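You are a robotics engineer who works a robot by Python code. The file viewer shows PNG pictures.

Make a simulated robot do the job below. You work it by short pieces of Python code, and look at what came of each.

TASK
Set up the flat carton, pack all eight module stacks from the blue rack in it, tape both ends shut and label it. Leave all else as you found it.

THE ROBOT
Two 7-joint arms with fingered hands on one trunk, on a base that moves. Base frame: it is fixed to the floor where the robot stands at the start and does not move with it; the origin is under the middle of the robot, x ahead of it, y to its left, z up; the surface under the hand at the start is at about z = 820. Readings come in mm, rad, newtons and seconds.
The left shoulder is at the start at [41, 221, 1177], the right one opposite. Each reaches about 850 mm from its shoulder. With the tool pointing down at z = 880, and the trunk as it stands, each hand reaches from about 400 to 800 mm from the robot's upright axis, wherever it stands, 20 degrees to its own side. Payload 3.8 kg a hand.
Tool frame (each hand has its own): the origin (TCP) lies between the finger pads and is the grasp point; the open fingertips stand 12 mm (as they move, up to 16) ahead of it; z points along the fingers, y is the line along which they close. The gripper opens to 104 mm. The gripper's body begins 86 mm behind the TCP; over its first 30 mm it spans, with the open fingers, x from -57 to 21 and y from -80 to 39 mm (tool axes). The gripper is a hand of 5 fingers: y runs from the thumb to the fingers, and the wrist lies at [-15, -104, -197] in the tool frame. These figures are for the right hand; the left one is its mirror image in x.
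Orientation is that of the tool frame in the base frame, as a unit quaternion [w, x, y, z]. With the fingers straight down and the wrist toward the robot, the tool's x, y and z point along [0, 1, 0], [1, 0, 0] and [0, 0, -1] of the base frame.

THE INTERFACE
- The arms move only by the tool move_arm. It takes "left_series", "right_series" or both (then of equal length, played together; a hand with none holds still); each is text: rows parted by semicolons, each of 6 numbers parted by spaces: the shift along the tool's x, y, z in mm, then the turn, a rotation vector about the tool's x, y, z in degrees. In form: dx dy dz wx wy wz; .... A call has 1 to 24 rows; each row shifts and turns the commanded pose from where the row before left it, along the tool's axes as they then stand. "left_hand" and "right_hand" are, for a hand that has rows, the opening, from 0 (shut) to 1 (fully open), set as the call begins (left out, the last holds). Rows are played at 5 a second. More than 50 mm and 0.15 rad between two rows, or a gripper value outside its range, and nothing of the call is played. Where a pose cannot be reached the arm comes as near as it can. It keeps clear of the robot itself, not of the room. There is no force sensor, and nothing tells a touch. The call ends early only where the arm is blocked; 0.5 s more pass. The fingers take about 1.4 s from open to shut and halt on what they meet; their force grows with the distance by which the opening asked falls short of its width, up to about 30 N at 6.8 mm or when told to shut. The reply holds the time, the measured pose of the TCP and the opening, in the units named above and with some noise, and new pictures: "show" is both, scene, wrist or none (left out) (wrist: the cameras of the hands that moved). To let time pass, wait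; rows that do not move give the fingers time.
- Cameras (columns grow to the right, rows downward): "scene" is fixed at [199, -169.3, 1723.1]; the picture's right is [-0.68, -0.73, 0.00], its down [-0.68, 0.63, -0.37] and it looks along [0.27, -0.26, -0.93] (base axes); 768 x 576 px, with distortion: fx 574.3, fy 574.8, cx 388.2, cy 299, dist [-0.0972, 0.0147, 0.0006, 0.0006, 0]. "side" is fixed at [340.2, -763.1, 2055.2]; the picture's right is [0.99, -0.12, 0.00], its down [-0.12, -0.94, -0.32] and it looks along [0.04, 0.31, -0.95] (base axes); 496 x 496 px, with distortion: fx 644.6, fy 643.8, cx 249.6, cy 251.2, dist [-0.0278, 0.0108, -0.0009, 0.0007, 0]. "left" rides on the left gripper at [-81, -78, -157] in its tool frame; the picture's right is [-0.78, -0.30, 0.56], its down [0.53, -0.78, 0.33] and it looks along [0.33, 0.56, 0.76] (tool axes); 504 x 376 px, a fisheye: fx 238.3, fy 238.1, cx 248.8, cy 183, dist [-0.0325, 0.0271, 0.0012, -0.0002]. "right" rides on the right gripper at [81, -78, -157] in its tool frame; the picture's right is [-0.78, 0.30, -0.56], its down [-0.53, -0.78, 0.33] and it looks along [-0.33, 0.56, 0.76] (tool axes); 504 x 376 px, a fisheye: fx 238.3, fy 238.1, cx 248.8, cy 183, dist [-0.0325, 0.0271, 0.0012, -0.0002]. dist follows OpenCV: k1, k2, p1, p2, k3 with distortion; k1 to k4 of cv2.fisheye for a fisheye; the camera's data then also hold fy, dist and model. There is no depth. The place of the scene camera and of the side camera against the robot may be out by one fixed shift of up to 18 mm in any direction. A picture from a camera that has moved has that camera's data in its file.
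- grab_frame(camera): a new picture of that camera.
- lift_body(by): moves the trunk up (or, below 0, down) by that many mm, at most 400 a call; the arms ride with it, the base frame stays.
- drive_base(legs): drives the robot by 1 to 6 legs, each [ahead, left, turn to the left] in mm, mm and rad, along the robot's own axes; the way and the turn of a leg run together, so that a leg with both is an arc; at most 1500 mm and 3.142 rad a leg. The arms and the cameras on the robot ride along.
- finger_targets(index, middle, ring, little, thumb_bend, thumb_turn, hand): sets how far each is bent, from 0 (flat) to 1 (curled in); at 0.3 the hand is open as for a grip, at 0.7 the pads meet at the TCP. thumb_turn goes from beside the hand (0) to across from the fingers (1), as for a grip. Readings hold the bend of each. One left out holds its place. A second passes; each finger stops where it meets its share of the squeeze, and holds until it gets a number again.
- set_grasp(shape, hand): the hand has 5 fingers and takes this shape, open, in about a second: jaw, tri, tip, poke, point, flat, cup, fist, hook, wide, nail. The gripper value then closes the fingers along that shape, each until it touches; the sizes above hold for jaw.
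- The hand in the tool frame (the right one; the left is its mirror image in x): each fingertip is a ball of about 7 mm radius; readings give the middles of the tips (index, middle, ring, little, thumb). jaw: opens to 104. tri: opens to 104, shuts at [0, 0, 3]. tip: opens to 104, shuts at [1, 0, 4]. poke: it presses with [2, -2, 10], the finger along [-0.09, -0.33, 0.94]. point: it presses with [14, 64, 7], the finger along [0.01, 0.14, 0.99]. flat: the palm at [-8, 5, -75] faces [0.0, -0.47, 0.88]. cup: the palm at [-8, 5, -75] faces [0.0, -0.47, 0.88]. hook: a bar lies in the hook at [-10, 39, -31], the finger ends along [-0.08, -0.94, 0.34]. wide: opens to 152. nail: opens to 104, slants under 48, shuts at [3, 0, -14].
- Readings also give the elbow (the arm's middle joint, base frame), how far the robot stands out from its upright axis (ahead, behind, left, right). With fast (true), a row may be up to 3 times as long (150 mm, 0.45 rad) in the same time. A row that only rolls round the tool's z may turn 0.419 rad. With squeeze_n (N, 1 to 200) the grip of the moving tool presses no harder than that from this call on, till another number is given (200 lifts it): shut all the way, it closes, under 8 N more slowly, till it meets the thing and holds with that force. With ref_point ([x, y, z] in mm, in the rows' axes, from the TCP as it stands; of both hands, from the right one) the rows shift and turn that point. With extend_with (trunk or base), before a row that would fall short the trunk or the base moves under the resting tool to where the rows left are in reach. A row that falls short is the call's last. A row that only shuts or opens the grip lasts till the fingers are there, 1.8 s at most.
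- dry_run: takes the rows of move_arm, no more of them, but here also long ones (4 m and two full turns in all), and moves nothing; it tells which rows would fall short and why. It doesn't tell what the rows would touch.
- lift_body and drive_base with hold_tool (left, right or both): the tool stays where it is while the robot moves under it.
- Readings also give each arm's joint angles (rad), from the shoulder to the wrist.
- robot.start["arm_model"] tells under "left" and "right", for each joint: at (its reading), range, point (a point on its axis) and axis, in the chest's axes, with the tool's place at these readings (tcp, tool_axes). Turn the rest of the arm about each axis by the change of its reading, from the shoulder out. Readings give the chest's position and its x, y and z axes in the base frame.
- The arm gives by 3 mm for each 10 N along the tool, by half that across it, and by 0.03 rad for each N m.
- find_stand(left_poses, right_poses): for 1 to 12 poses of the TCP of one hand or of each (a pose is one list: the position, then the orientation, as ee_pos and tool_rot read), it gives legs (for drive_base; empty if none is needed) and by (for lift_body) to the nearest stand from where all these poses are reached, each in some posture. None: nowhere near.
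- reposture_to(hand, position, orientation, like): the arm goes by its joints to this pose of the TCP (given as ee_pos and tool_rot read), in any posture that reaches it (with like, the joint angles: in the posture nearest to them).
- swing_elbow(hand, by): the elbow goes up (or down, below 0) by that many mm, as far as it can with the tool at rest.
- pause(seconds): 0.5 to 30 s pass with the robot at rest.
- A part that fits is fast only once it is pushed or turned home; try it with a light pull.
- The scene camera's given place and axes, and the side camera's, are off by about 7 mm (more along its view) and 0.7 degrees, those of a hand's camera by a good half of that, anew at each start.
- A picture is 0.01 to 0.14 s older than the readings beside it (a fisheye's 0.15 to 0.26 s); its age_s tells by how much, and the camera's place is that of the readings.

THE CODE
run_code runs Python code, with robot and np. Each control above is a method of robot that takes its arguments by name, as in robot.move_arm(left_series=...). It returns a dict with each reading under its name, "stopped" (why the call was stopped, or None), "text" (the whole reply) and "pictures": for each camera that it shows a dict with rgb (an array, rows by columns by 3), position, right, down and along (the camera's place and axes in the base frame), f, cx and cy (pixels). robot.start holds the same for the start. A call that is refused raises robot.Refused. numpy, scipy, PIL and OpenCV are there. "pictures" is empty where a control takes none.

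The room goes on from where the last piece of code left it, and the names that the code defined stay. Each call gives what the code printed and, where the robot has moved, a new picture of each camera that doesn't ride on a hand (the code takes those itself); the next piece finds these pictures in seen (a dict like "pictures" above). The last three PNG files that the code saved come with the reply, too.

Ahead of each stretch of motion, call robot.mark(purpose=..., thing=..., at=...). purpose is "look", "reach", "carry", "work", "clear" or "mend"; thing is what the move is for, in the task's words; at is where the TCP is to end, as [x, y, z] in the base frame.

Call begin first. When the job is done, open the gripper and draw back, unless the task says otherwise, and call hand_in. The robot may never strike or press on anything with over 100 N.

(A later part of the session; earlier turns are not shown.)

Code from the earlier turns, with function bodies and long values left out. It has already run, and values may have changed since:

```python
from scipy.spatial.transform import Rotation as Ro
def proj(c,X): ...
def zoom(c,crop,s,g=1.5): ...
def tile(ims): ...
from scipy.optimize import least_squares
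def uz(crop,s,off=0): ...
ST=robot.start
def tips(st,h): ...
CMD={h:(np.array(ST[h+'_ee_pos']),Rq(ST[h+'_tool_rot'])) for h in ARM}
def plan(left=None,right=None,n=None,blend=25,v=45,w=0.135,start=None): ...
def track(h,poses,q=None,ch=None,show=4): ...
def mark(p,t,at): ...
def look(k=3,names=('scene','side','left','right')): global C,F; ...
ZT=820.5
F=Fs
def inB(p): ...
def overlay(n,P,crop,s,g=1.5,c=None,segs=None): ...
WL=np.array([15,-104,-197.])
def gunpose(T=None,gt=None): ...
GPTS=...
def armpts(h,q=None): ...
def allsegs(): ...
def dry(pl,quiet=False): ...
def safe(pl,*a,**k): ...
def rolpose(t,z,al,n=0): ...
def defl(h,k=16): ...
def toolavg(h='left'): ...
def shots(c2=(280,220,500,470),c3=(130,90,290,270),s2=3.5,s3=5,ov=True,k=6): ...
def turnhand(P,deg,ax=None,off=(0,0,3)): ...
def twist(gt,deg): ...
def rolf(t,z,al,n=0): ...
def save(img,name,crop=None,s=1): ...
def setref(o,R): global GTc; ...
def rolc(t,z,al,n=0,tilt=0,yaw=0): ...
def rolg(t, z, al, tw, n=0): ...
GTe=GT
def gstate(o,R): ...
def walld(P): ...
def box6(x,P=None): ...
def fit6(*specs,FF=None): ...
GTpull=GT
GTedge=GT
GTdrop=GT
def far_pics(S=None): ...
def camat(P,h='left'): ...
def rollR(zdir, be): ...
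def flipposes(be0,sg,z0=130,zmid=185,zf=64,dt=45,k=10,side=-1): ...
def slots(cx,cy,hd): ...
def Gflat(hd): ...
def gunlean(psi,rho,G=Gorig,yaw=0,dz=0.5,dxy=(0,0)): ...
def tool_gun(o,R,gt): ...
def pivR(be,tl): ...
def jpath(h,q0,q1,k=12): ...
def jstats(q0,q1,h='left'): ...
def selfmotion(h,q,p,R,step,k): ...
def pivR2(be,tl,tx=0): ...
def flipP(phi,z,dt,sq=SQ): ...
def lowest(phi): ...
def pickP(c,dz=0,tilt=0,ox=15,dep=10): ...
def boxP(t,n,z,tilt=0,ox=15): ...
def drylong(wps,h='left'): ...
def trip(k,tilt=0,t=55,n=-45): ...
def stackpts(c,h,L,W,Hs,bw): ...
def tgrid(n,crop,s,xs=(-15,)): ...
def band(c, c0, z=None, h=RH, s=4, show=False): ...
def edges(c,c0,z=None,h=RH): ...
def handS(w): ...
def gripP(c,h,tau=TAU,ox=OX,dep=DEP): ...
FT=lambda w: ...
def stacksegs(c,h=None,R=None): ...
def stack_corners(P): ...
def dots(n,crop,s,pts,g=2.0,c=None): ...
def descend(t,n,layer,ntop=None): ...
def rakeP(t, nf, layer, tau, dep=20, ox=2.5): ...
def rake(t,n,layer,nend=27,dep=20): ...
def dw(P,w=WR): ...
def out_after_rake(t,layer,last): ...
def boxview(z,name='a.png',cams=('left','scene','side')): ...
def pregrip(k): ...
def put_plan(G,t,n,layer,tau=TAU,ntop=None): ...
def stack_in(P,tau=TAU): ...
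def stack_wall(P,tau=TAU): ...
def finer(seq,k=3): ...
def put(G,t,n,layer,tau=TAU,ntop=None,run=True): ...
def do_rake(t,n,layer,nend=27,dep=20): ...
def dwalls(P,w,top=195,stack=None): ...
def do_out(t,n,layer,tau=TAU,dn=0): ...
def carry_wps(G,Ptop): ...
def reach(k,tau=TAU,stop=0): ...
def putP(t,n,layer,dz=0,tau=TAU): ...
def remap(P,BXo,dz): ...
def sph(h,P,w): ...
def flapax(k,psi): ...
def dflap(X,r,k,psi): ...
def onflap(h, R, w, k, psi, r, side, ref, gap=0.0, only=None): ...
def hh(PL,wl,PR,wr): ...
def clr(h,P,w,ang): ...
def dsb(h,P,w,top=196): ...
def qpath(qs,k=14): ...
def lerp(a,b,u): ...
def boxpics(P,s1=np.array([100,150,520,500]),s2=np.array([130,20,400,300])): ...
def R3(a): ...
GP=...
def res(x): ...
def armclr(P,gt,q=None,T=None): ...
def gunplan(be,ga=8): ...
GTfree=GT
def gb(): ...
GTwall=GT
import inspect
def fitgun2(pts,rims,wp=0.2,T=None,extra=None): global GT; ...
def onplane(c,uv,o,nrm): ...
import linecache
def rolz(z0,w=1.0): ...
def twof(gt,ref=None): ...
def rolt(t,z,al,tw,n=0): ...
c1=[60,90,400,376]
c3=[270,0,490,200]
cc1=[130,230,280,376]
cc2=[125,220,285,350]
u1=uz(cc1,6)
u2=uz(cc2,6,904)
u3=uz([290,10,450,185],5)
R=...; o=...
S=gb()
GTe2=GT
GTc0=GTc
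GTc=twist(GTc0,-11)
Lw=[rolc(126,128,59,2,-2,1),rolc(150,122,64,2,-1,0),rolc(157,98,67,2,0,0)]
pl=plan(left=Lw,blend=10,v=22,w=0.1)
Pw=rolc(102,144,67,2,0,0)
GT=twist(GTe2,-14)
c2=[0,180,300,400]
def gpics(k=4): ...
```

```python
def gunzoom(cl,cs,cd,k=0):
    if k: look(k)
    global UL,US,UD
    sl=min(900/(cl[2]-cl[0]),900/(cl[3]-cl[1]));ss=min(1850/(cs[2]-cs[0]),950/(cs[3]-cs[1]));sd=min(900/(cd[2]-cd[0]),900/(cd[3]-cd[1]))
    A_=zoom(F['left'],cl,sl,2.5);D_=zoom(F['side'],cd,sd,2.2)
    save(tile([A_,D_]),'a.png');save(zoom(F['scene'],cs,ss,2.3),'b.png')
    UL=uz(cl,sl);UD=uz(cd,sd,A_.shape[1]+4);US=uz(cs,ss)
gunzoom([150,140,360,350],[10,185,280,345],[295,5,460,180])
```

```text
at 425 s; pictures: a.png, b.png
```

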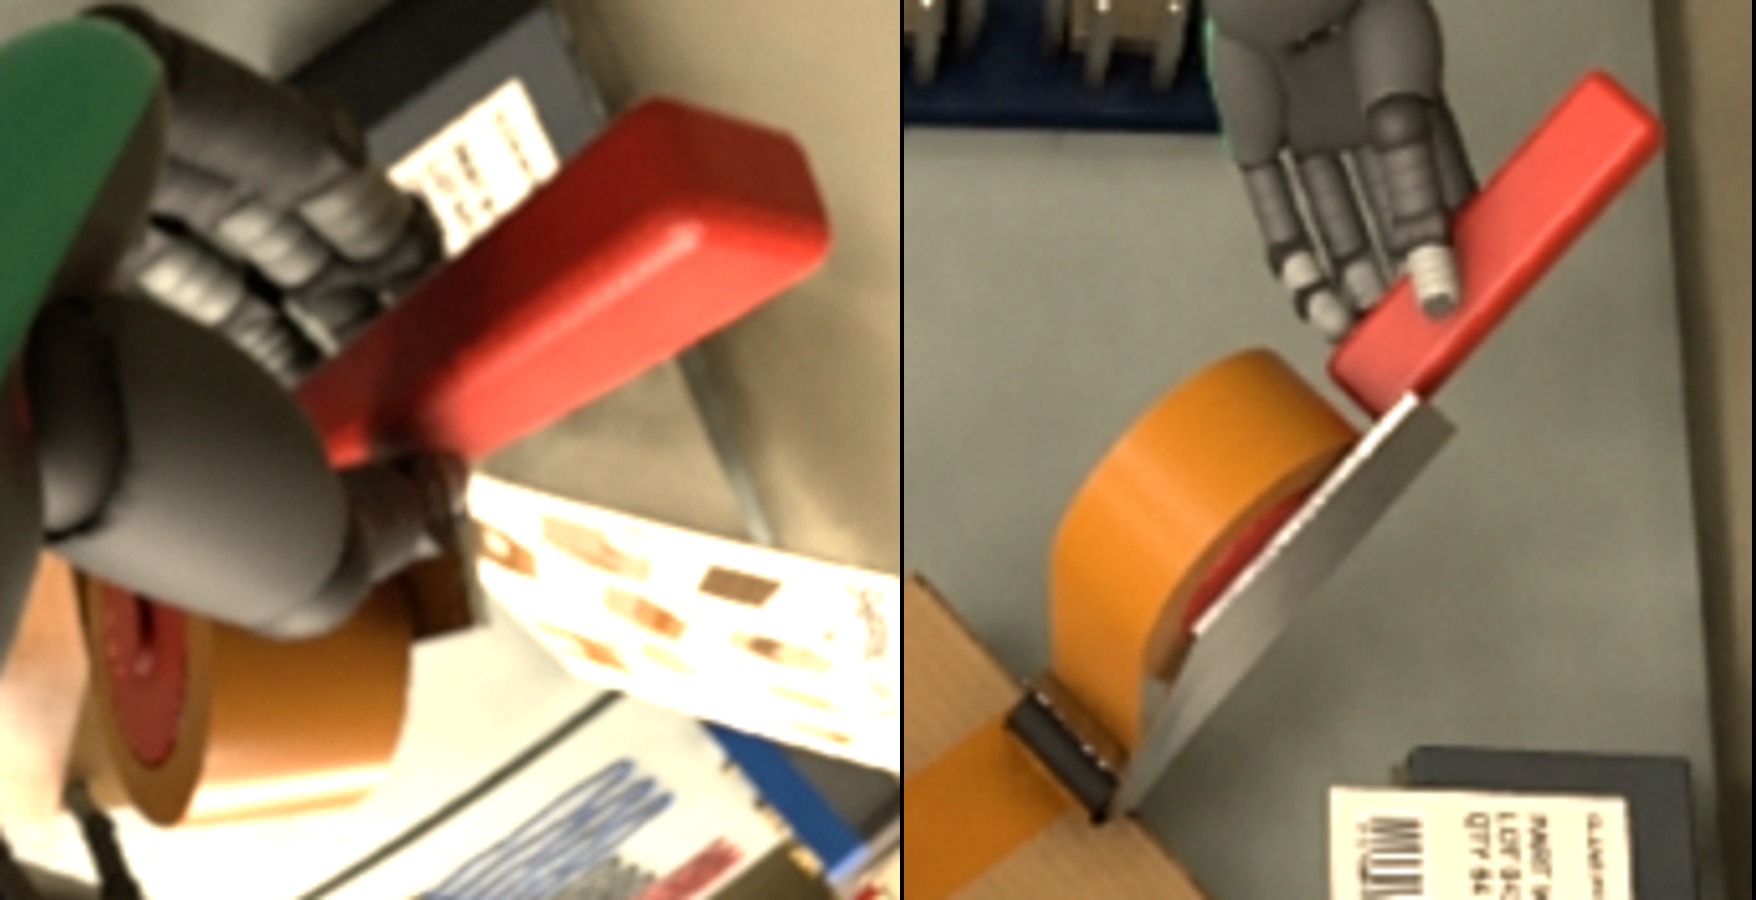

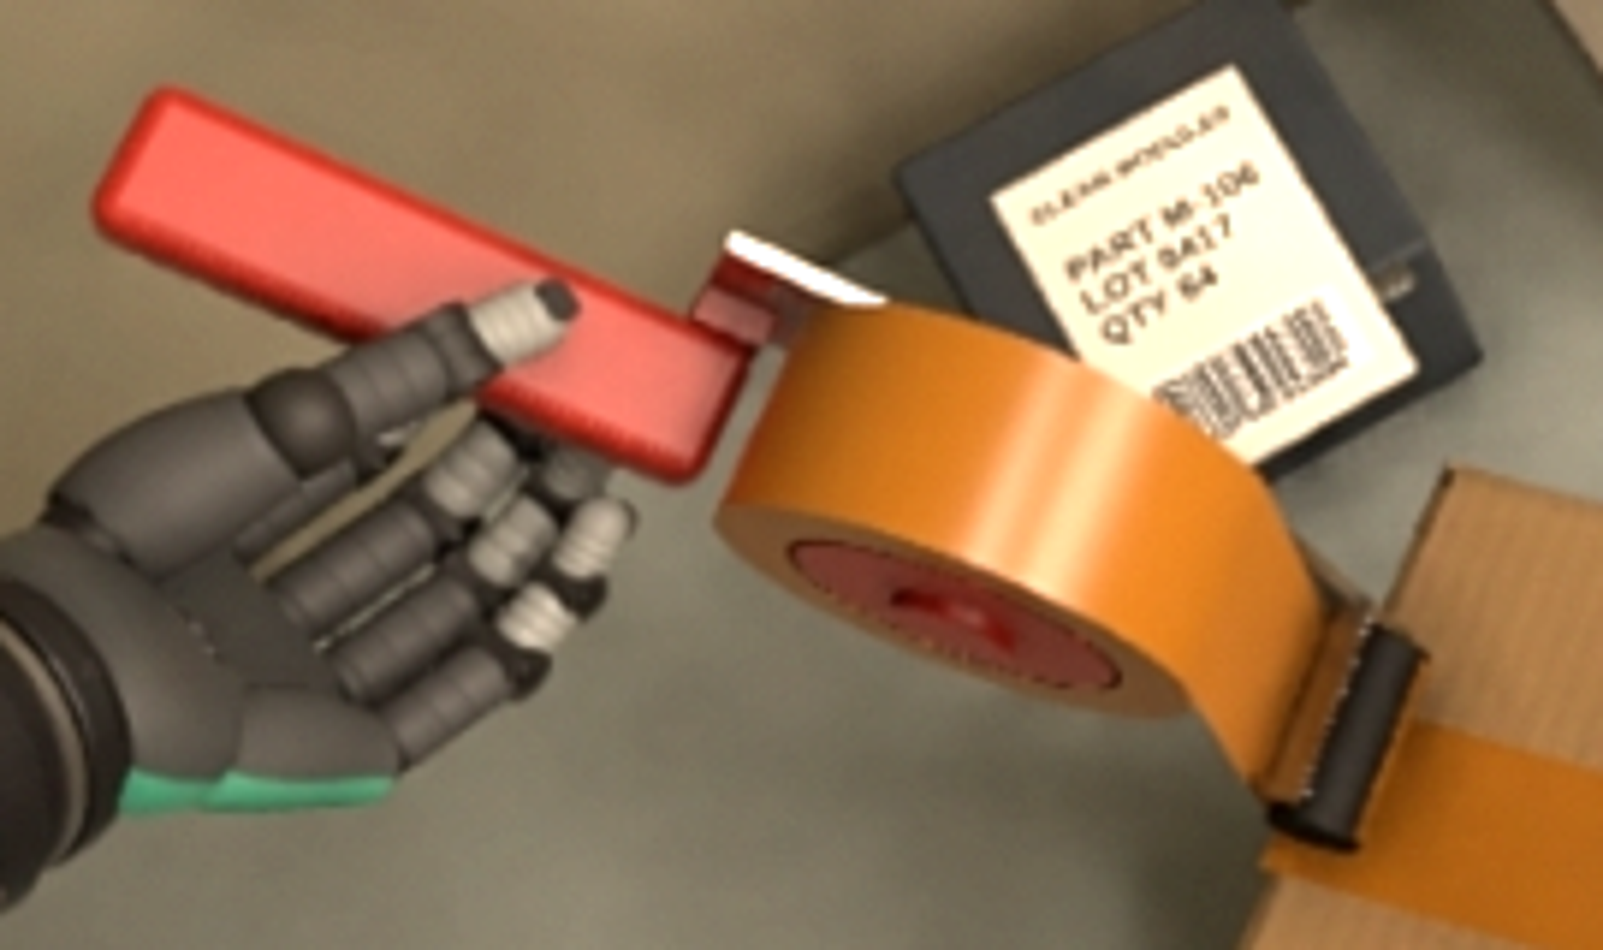

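```python
def fitgun3(pts,rims,wp=0.1,T=None,extra=None,sig={'left':3.,'scene':1.5,'side':1.5,'right':3.}):
    global GT,COFF
    T=T or toolavg();o0,R0=gunpose(T);names=sorted({p[0] for p in pts}|{p[0] for p in rims})
    O=[(n,GP[k] if isinstance(k,str) else np.array(k,float),np.array(f(*v))) for n,f,d in pts for k,v in d.items()]
    RR=[(n,np.array(cen,float),r,np.array([f(*v) for v in vs])) for n,f,cen,r,vs in rims]
    a=np.linspace(0,2*np.pi,721)
    def mk(x): return o0+x[:3],R0@Ro.from_rotvec(x[3:6]).as_matrix()
    def res(x):
        o,R=mk(x);off={n:x[6+3*i:9+3*i] for i,n in enumerate(names)}
        out=[(proj(F[n],o+R@k+off[n])[0]-uv)*np.linalg.norm(o+R@k-F[n]['position'])/F[n]['f'] for n,k,uv in O]
        for n,cen,r,uv in RR:
            c=F[n];P=o+off[n]+(cen+np.c_[r*np.cos(a),r*np.sin(a),0*a])@R.T;U=proj(c,P);sc=np.linalg.norm(o+R@cen-c['position'])/c['f'];rr=[]
            for p in uv:
                i=np.argmin(np.linalg.norm(U[:-1]-p,axis=1));d=U[i+1]-U[i];d/=np.linalg.norm(d);rr.append((d[0]*(p-U[i])[1]-d[1]*(p-U[i])[0])*sc)
            out.append(np.array(rr)*0.7)
        if extra: out.append(extra(o,R))
        res.n=sum(len(v) for v in out)
        return np.concatenate(out+[x[:3]*wp,x[3:6]*3]+[off[n]/sig[n]*1.5 for n in names])
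    s=least_squares(res,np.zeros(6+3*len(names)));o,R=mk(s.x);GT=(T[1].T@(o-T[0]),T[1].T@R)
    COFF={n:s.x[6+3*i:9+3*i] for i,n in enumerate(names)}
    print('resid',s.fun[:res.n].round(1));print('cam off',{n:v.round(1).tolist() for n,v in COFF.items()},'left in tool',(T[1].T@COFF.get('left',np.zeros(3))).round(1))
    print('tips in gun',[x.round(1).tolist() for x in (tips(ST,'left')-o)@R],'twof',twof(GT));gstate(o,R);return o,R
o,R=fitgun3([('left',UL,{'tail':(742,172),'knob':(128,615)}),('scene',US,{(-82,-6,0):(130,150),'knob':(950,628),(210.5,39,-30.5):(1312,830),'bl':(1306,795),'blb':(1370,597)}),('side',UD,{(-82,-6,0):(1632,97),'bl':(1028,678),'blb':(1112,778)})],
 [('left',UL,(107,-26,-26),54,[(80,590),(100,700),(150,815),(185,800),(208,700),(210,630)]),('left',UL,(107,-26,22),54,[(410,660),(400,750),(375,790)]),
  ('scene',US,(107,-26,-26),54,[(716,520),(800,508),(950,548),(1100,622),(1185,690),(1130,716),(950,668),(800,592)]),('scene',US,(107,-26,22),54,[(900,303),(1050,345),(1200,430),(1262,480)]),
  ('side',UD,(107,-26,-26),54,[(1250,348),(1160,395),(1085,480),(1055,540)]),('side',UD,(107,-26,22),54,[(1340,443),(1250,500),(1180,585),(1148,650)])])
gpics(3)
```

```text
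resid [-0.3 -2.2 -1.4  2.   0.8 -0.2  0.3  1.3 -0.5  1.4 -1.6 -0.1 -1.4  1.1 -1.3  1.9  0.1  1.9  4.  -2.4 -2.5 -0.   1.3  1.2  0.7  0.5  0.4 -0.7 -0.  -0.3 -0.1 -0.7  0.3  1.3 -0.9 -1.5 -0.5  0.1 -0.3
  1.1  0.8  0.1  0.5 -0.1 -0.4 -0.3 -0.6 -1.8 -1.8]
cam off {'left': [-1.8, 0.8, -5.7], 'scene': [0.3, -0.3, 0.6], 'side': [0.1, 0.0, 0.8]} left in tool [3.8 4.8 0.1]
tips in gun [[-3.8, 17.1, 2.9], [12.5, 17.5, -2.9], [26.8, 17.4, -13.1], [35.3, 10.3, -30.5], [5.4, -13.2, -0.9]] twof [ 7.6 -6.4 15.5]
rol [120.5 -10.3 117.2] ends [120.1  16.1 115.7] [120.8 -37.3 118.8] alpha 56.6 gx [np.float64(-0.83), np.float64(-0.04), np.float64(-0.55)] gz [np.float64(0.01), np.float64(-1.0), np.float64(0.06)] pinch [275.  -2. 265.]
at 425 s; pictures: a.png, b.png
```

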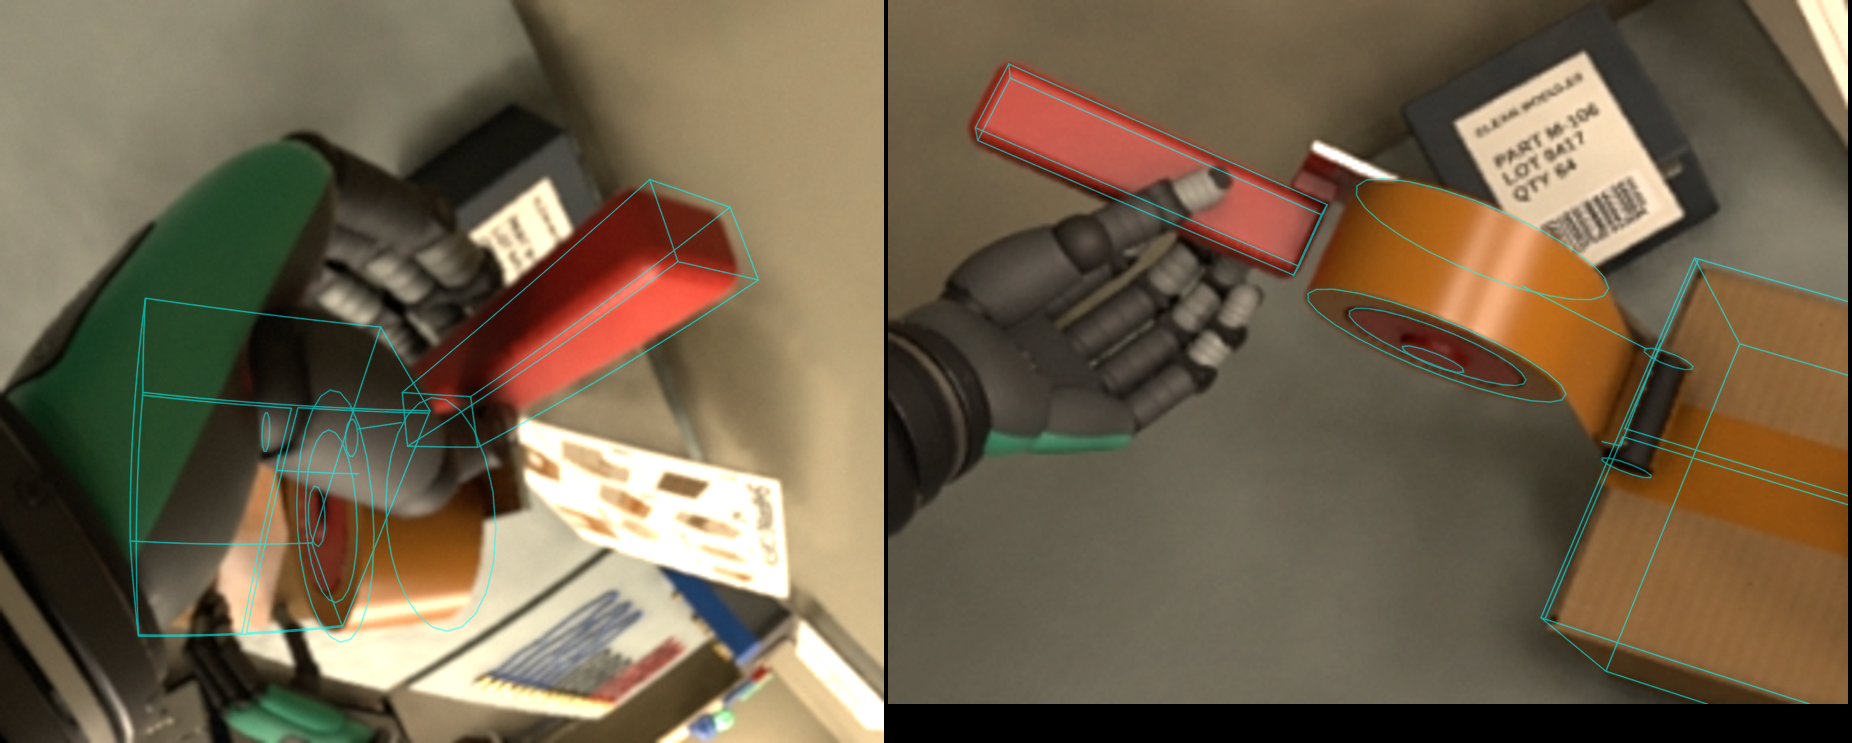

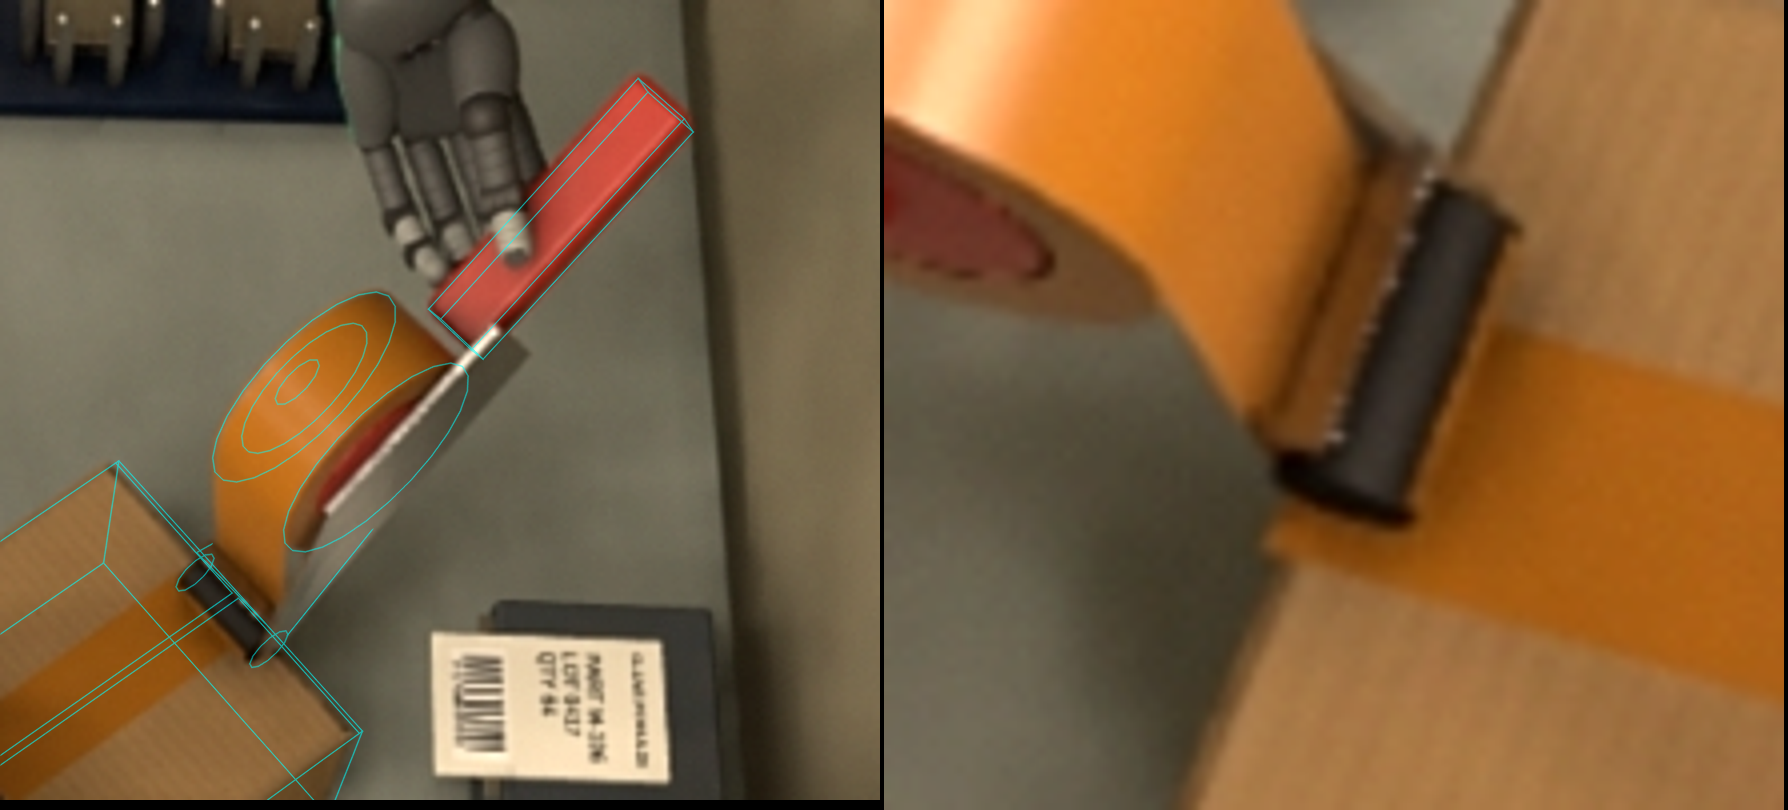

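```python
setref(o,R);GTe3=GT;GTc=twist(GTc,-3)
Lw=[rolc(129,126,60,-4,-2,0),rolc(150,118,64,0,-1,0),rolc(156,92,67,2,0,0)]
pl=plan(left=Lw,blend=10,v=22,w=0.1);print(len(pl['left']))
print([round(walld(gunpose(P,GTc)[0]+GPTS@gunpose(P,GTc)[1].T)) for P in pl['left']],[inB(P[0]).round().tolist() for P in Lw])
mark('work','tape round the far edge',Lw[-1][0])
safe(pl);defl('left');GT=twist(GTe3,-3)
c2=[0,180,300,400]
gpics();gstate(*gunpose(toolavg()))
```

```text
6
[106, 91, 78, 68, 63, 60] [[292.0, -2.0, 262.0], [322.0, -0.0, 243.0], [335.0, -1.0, 208.0]]
left tcp [ 753.   -82.8 1028.5] err [0.3 2.2 0.4] rot [-0.  -0.4  0. ] w 17.7 q [1.44, 0.62, -0.89, 0.61, 1.69, -1.34, 1.8]
left give mm(t,n,z) [ 2.2  1.9 -0.7] deg about(t,n,z) [-0.1 -0.4  0. ]
rol [157.3   3.1  91.8] ends [157.3  29.6  91.8] [157.2 -23.9  91.8] alpha 67.1 gx [np.float64(-0.92), np.float64(0.0), np.float64(-0.39)] gz [np.float64(-0.0), np.float64(-1.0), np.float64(-0.0)] pinch [336.   1. 210.]
at 427 s; pictures: scene, side, a.png, b.png
```

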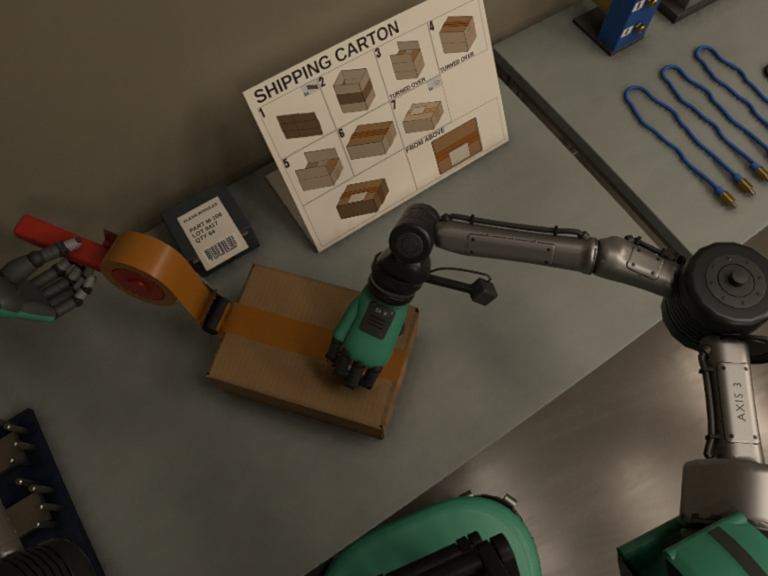

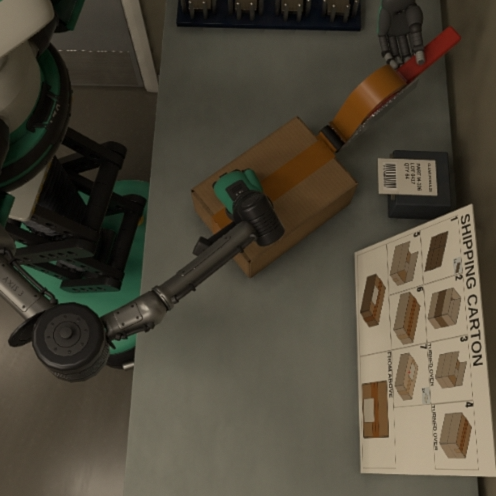

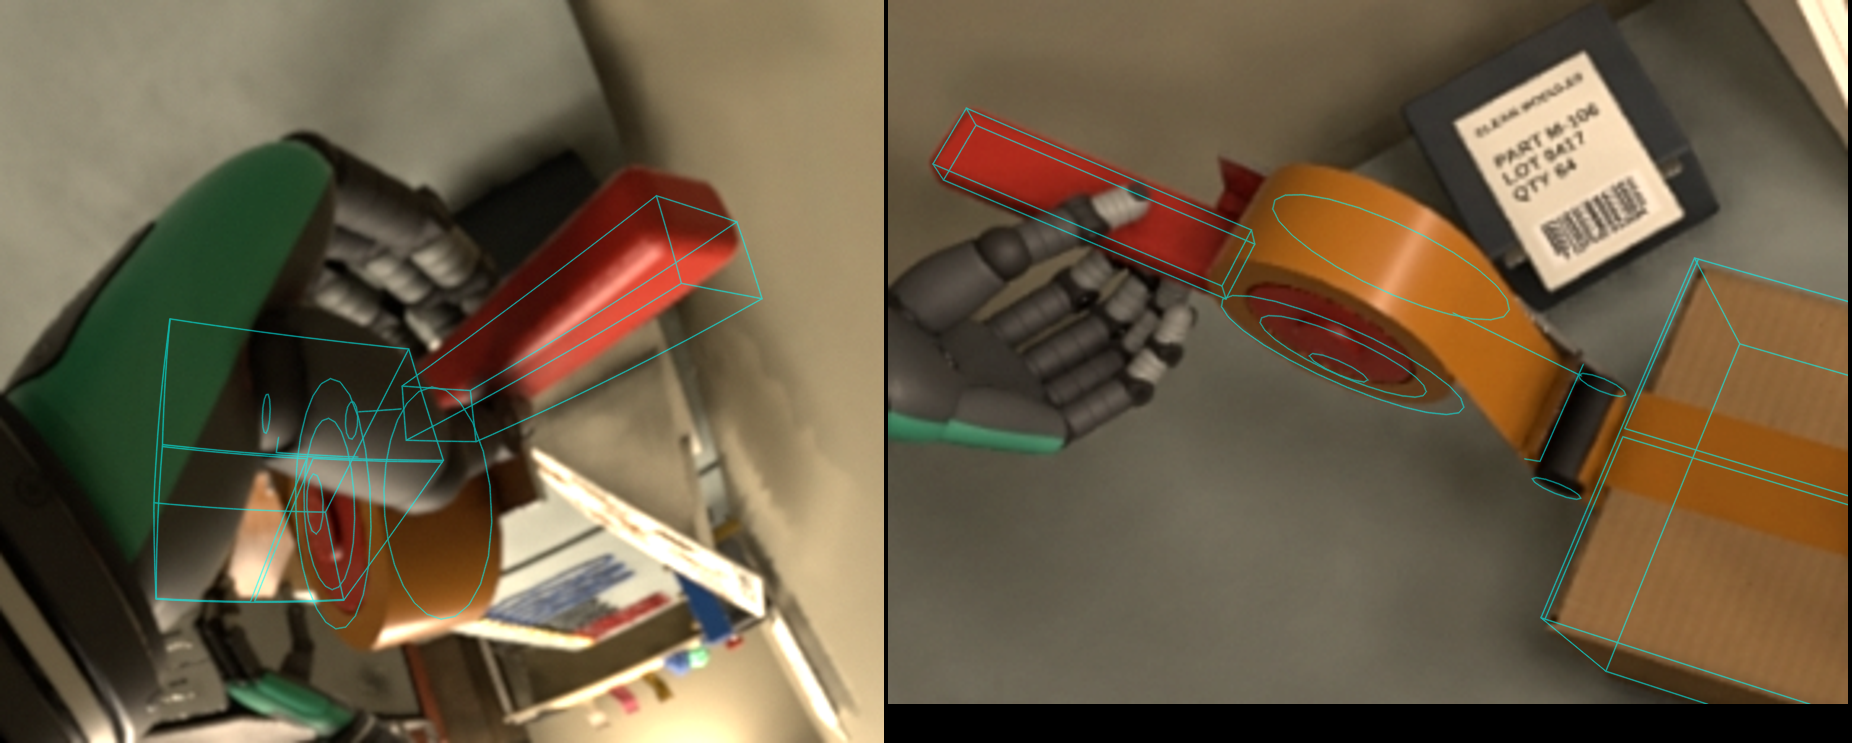

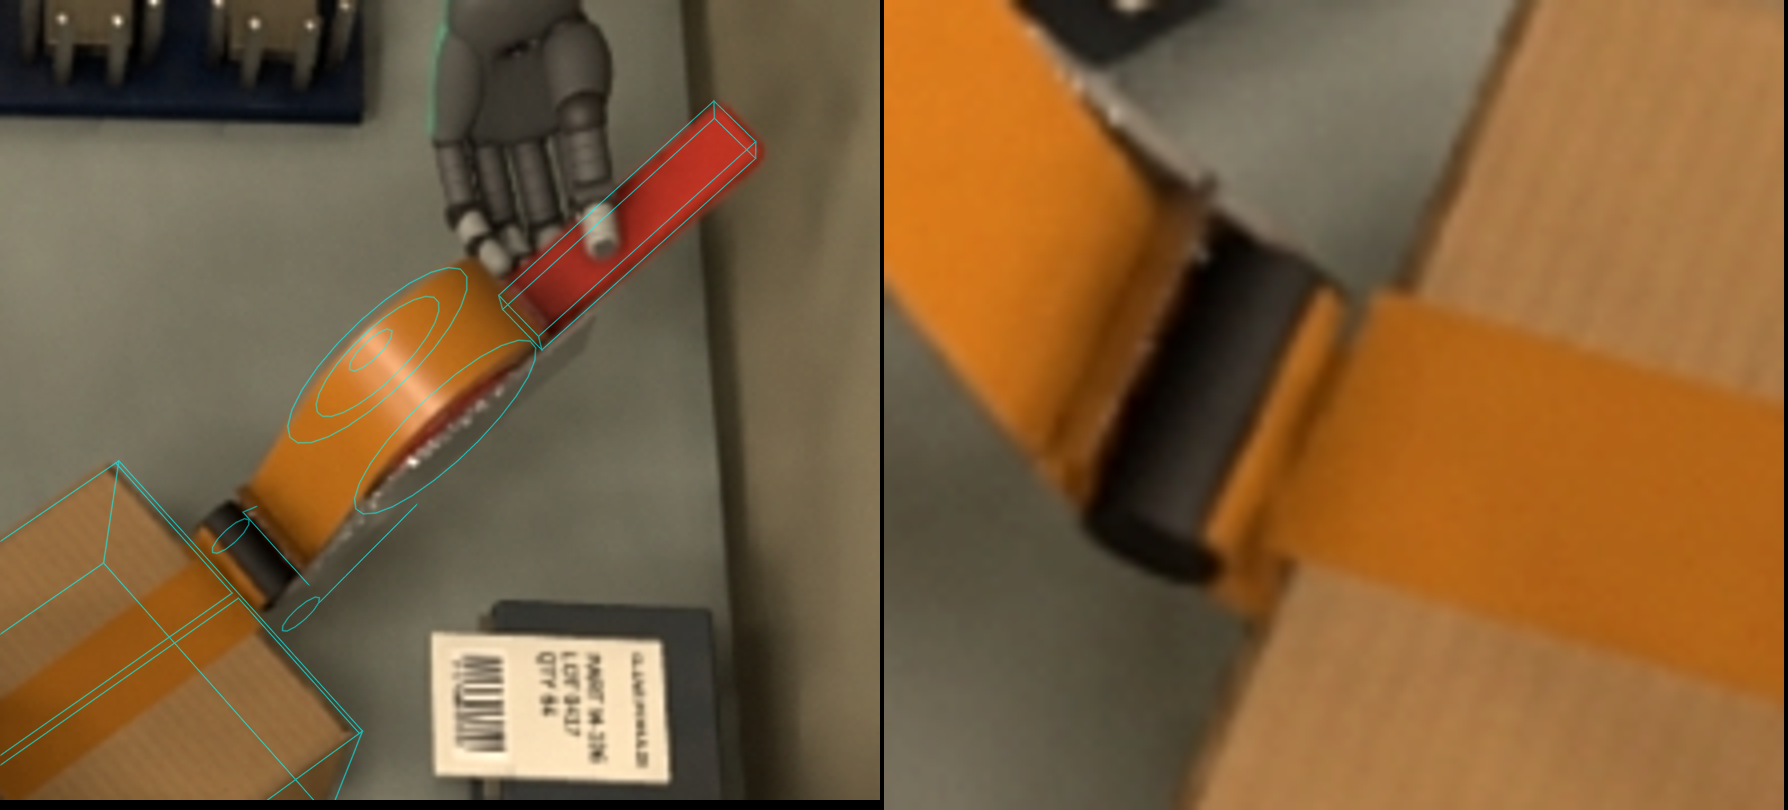

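```python
gunzoom([150,140,360,360],[0,195,260,350],[300,10,470,175])
```

```text
at 427 s; pictures: a.png, b.png
```

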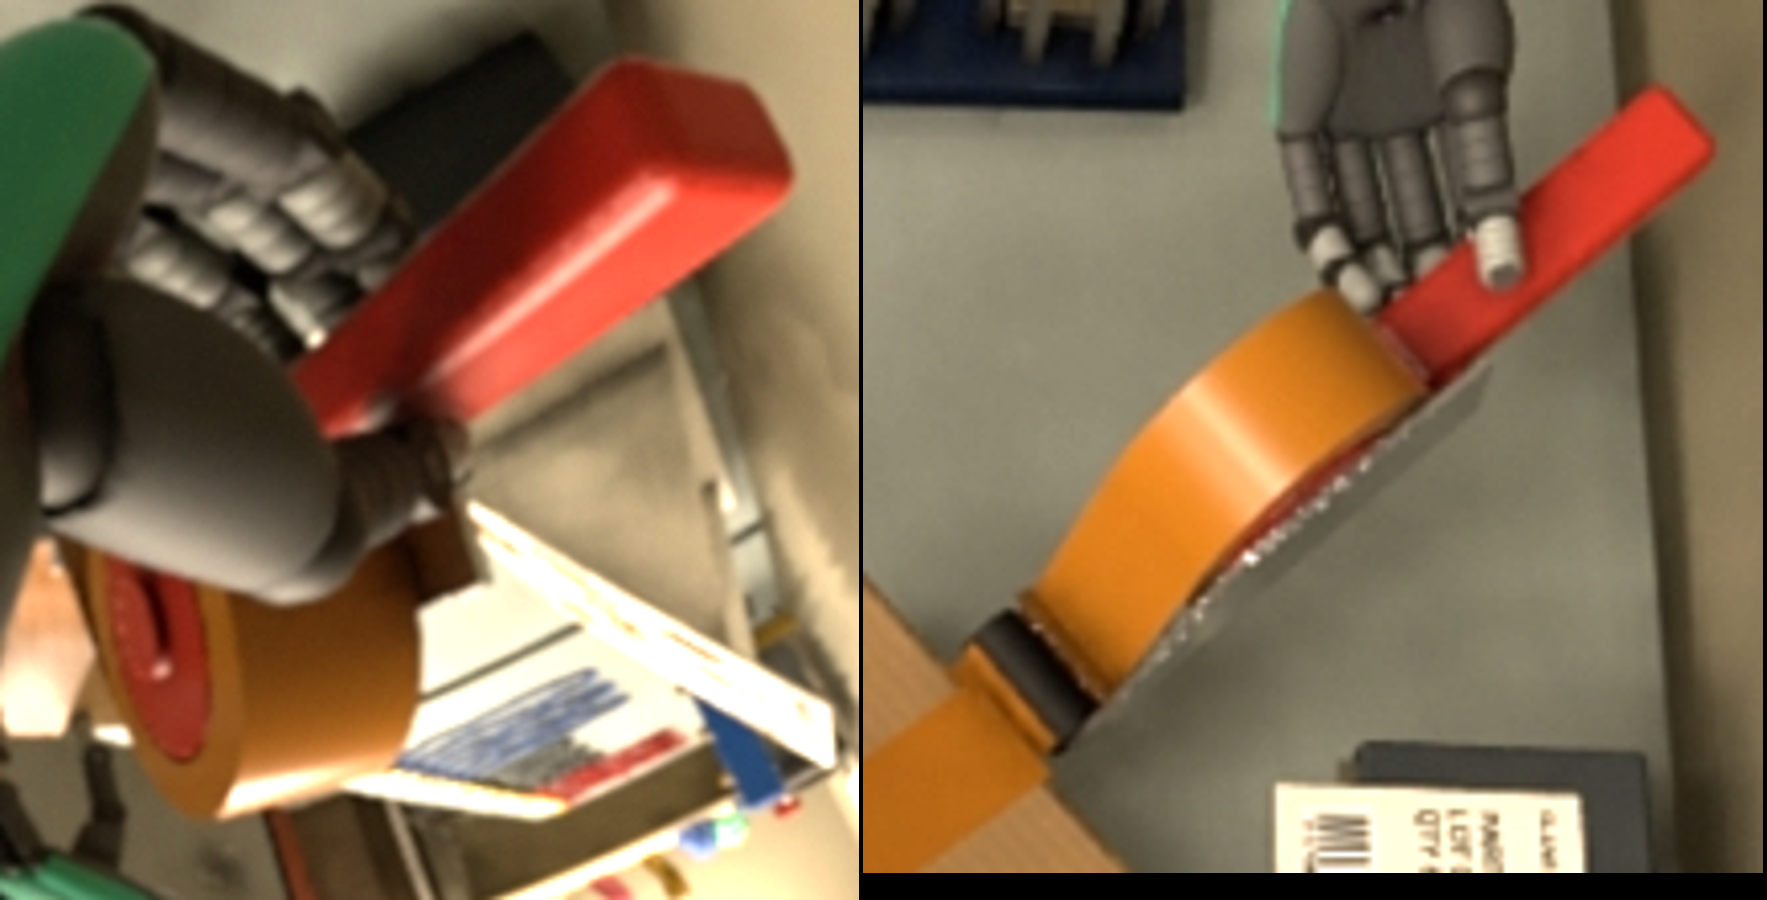

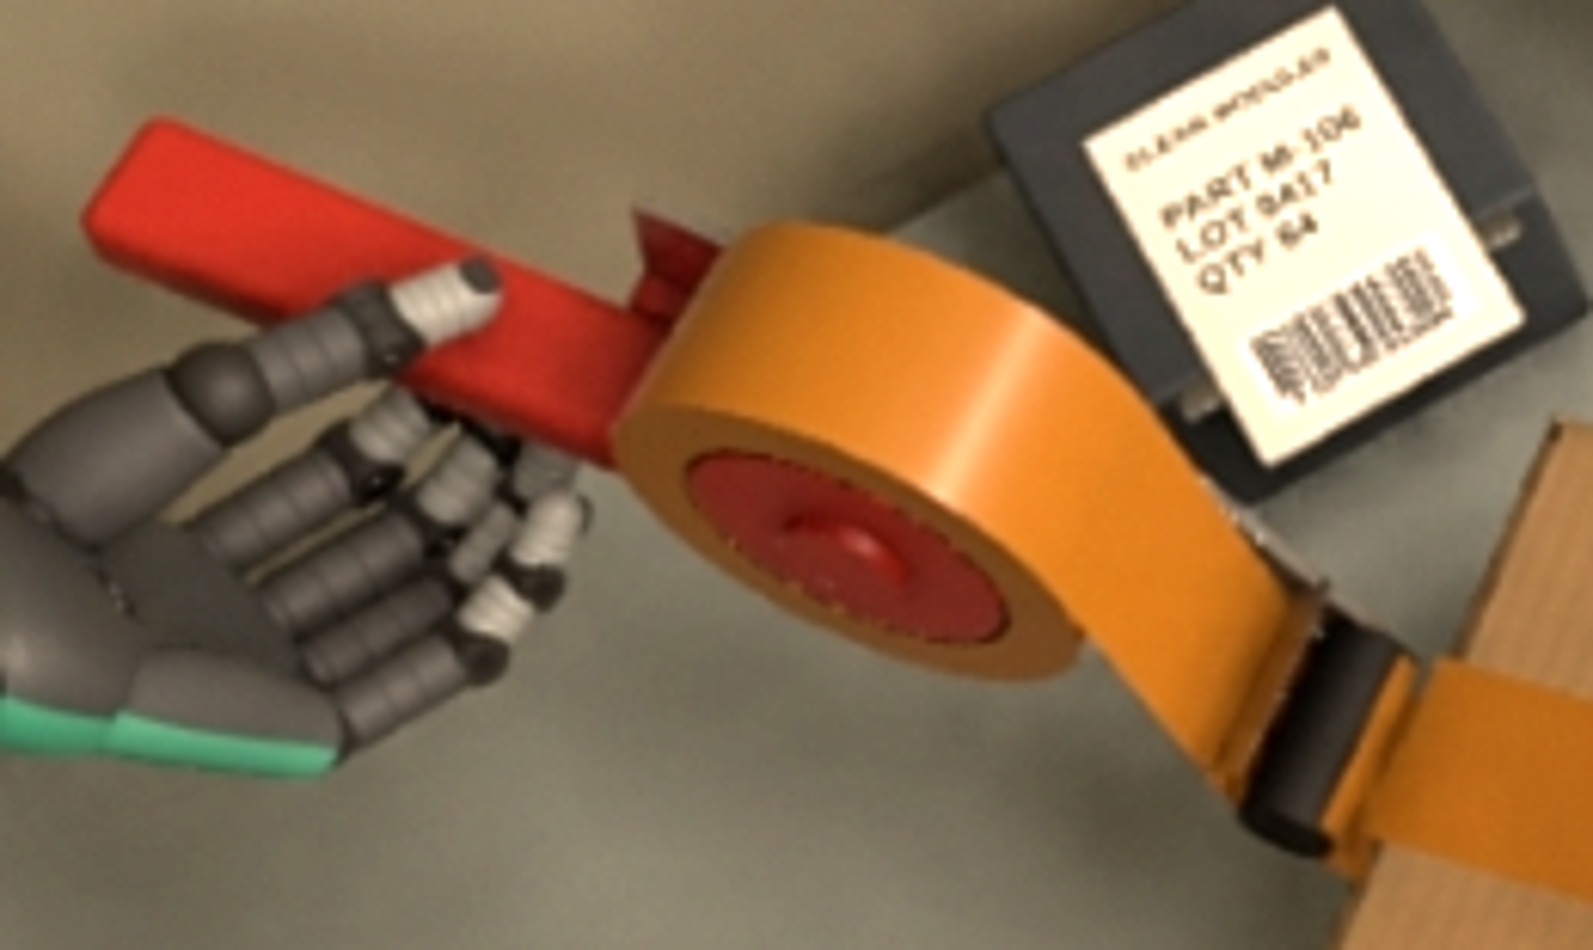

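```python
o,R=fitgun3([('left',UL,{'tail':(708,122),'knob':(138,615)}),('scene',US,{(-82,-6,0):(120,175),'knob':(840,555),(210.5,39,-30.5):(1283,828)}),('side',UD,{(-82,-6,0):(1688,115),(210.5,39,24):(1075,730)})],
 [('left',UL,(107,-26,-26),54,[(88,580),(110,690),(160,780),(205,820),(238,760),(243,690),(232,610)]),('left',UL,(107,-26,22),54,[(420,620),(418,700),(395,765)]),
  ('scene',US,(107,-26,-26),54,[(614,440),(680,406),(800,428),(950,508),(1060,600),(1080,660),(1000,680),(850,640),(700,555)]),('scene',US,(107,-26,22),54,[(800,220),(920,248),(1030,305),(1120,372)]),
  ('side',UD,(107,-26,-26),54,[(1320,290),(1240,335),(1160,405),(1100,480)]),('side',UD,(107,-26,22),54,[(1420,392),(1330,448),(1250,520),(1200,585)])])
print(ST['left_bend'],ST['left_width'])
```

```text
resid [ 0.6 -1.4 -0.6  2.6  0.5 -0.6 -0.4  2.5 -1.5  2.7 -1.2  0.5  2.2  1.9 -1.1 -0.8  0.8 -0.5  0.4 -0.2 -0.1  0.4  0.4 -0.9  0.1  0.6  0.   1.1  0.8 -0.7 -0.5 -0.7 -0.6 -0.1  0.   0.5  0.2 -0.8  0.2
  0.7  0.9 -0.9 -0.5 -0.4 -1.5]
cam off {'left': [-2.9, 0.4, -4.8], 'scene': [1.0, -0.9, 0.5], 'side': [-0.2, 0.8, 0.6]} left in tool [3.6 4.4 0. ]
tips in gun [[-0.1, 16.1, 4.6], [15.3, 15.8, -0.6], [30.0, 16.9, -12.0], [38.5, 14.3, -28.2], [5.2, -14.2, 1.3]] twof [ 0.4 -6.7 12.1]
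rol [148.7   9.1 111.8] ends [147.8  35.4 115.1] [149.5 -17.7 108.5] alpha 73.0 gx [np.float64(-0.96), np.float64(0.01), np.float64(-0.29)] gz [np.float64(0.03), np.float64(-0.99), np.float64(-0.12)] pinch [339.   1. 210.]
[0.65, 0.63, 0.63, 0.65, 0.64, 1.0] 17.7
at 427 s; pictures: none, as the robot has not moved
```

```python
setref(o,R);GTe4=GT;GTc4=GTc
print('wrist',inB(CMD['left'][0]+CMD['left'][1]@WL).round(),ST['chest position'])
for al,tw in[(60,26),(64,25),(68,24),(72,22)]:
  for yaw in(0,5):
    Lw=[rolc(158,80,al,4,2,yaw),rolc(158,46,al,2,3,yaw),rolc(146,50,al,2,3,yaw)];Q=turnhand(rolc(142,50,al,2,3,yaw),tw)
    print(al,yaw,inB(Q[0]).round(),'wrist',inB(Q[0]+Q[1]@WL).round(),'wall',round(walld(gunpose(Lw[1],GTc)[0]+GPTS@gunpose(Lw[1],GTc)[1].T)),'hand minz',round((sph('left',Q,20)[:,2]-sph('left',Q,20)[:,3]).min()-ZT))
    q=track('left',plan(left=Lw+[Q])['left'],show=0);print(q.round(2))
```

```text
wrist [375. 174. 341.] [-21.4, -111.9, 1181.0]
Traceback (most recent call last):
  File "code307", line 6, in <module>
    print(al,yaw,inB(Q[0]).round(),'wrist',inB(Q[0]+Q[1]@WL).round(),'wall',round(walld(gunpose(Lw[1],GTc)[0]+GPTS@gunpose(Lw[1],GTc)[1].T)),'hand minz',round((sph('left',Q,20)[:,2]-sph('left',Q,20)[:,3]).min()-ZT))
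                                                                                                                                                                ~~~~~~~~~~~~~~~~^^^^^
TypeError: tuple indices must be integers or slices, not tuple
at 427 s; pictures: none, as the robot has not moved
```

```python
def hminz(Q,h='left',w=20):
    c,r=sph(h,Q,w);return round((c[:,2]-r).min()-ZT)
for al,tw in[(58,26),(62,25),(66,24),(70,22)]:
  for yaw in(0,6):
    Lw=[rolc(158,80,al,4,2,yaw),rolc(158,46,al,2,3,yaw),rolc(146,50,al,2,3,yaw)];Q=turnhand(rolc(142,50,al,2,3,yaw),tw)
    print(al,yaw,inB(Q[0]).round(),'wrist',inB(Q[0]+Q[1]@WL).round(),'wall',round(walld(gunpose(Lw[1],GTc)[0]+GPTS@gunpose(Lw[1],GTc)[1].T)),'hand minz',hminz(Q))
    q=track('left',plan(left=Lw+[Q])['left'],show=0);print(q.round(2))
```

```text
58 0 [297.  -9. 190.] wrist [368. 173. 299.] wall 72 hand minz -676
left worst margin 0.61 err 0 step 0.20
[ 1.3  0.6 -0.7  0.7  1.7 -1.4  1.9]
58 6 [297.   7. 191.] wrist [351. 190. 307.] wall 88 hand minz -674
left worst margin 0.69 err 0 step 0.27
[ 1.2  0.7 -0.8  0.9  1.8 -1.3  2. ]
62 0 [306.  -8. 179.] wrist [382. 173. 284.] wall 63 hand minz -688
left worst margin 0.33 err 0 step 0.18
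[ 1.4  0.5 -0.7  0.4  1.7 -1.5  1.7]
62 6 [306.   9. 179.] wrist [365. 192. 293.] wall 80 hand minz -686
left worst margin 0.65 err 0 step 0.25
[ 1.2  0.7 -0.7  0.8  1.8 -1.4  2. ]
66 0 [315.  -8. 168.] wrist [395. 174. 269.] wall 55 hand minz -700
left worst margin 0.05 err 16 step 0.38
[ 1.5  0.4 -0.6  0.1  1.6 -1.5  1.6]
66 6 [315.  10. 168.] wrist [378. 195. 277.] wall 73 hand minz -699
left worst margin 0.59 err 0 step 0.22
[ 1.3  0.6 -0.7  0.6  1.8 -1.4  1.9]
70 0 [322.  -7. 155.] wrist [406. 175. 254.] wall 48 hand minz -713
left worst margin 0.34 err 31 step 0.14
[ 1.3  0.5 -0.6  0.4  1.6 -1.5  1.8]
70 6 [322.  12. 155.] wrist [388. 197. 261.] wall 67 hand minz -712
left worst margin 0.40 err 0 step 0.18
[ 1.3  0.5 -0.7  0.4  1.7 -1.4  1.8]
at 427 s; pictures: none, as the robot has not moved
```

```python
Lw=[rolc(158,92,70,7,-3,1),rolc(158,48,63,5,-2,3)]
pl=plan(left=Lw,blend=12,v=18,w=0.08);print(len(pl['left']))
mark('work','tape down the far end wall',Lw[-1][0])
safe(pl);defl('left');GT=twist(GTe4,3)
gpics();gstate(*gunpose(toolavg()))
```

```text
5
left tcp [736.5 -76.8 997.1] err [0.6 0.4 1.2] rot [-0.  -0.4 -0.2] w 17.4 q [1.18, 0.84, -0.88, 1.04, 1.77, -1.01, 1.78]
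left give mm(t,n,z) [ 1.6  1.1 -0.7] deg about(t,n,z) [-0.1 -0.3 -0.2]
rol [150.8   5.2  57. ] ends [149.5  31.6  56.1] [152.  -21.8  57.9] alpha 66.0 gx [np.float64(-0.91), np.float64(-0.06), np.float64(-0.41)] gz [np.float64(0.05), np.float64(-1.0), np.float64(0.03)] pinch [327.  16. 178.]
at 430 s; pictures: scene, side, a.png, b.png
```

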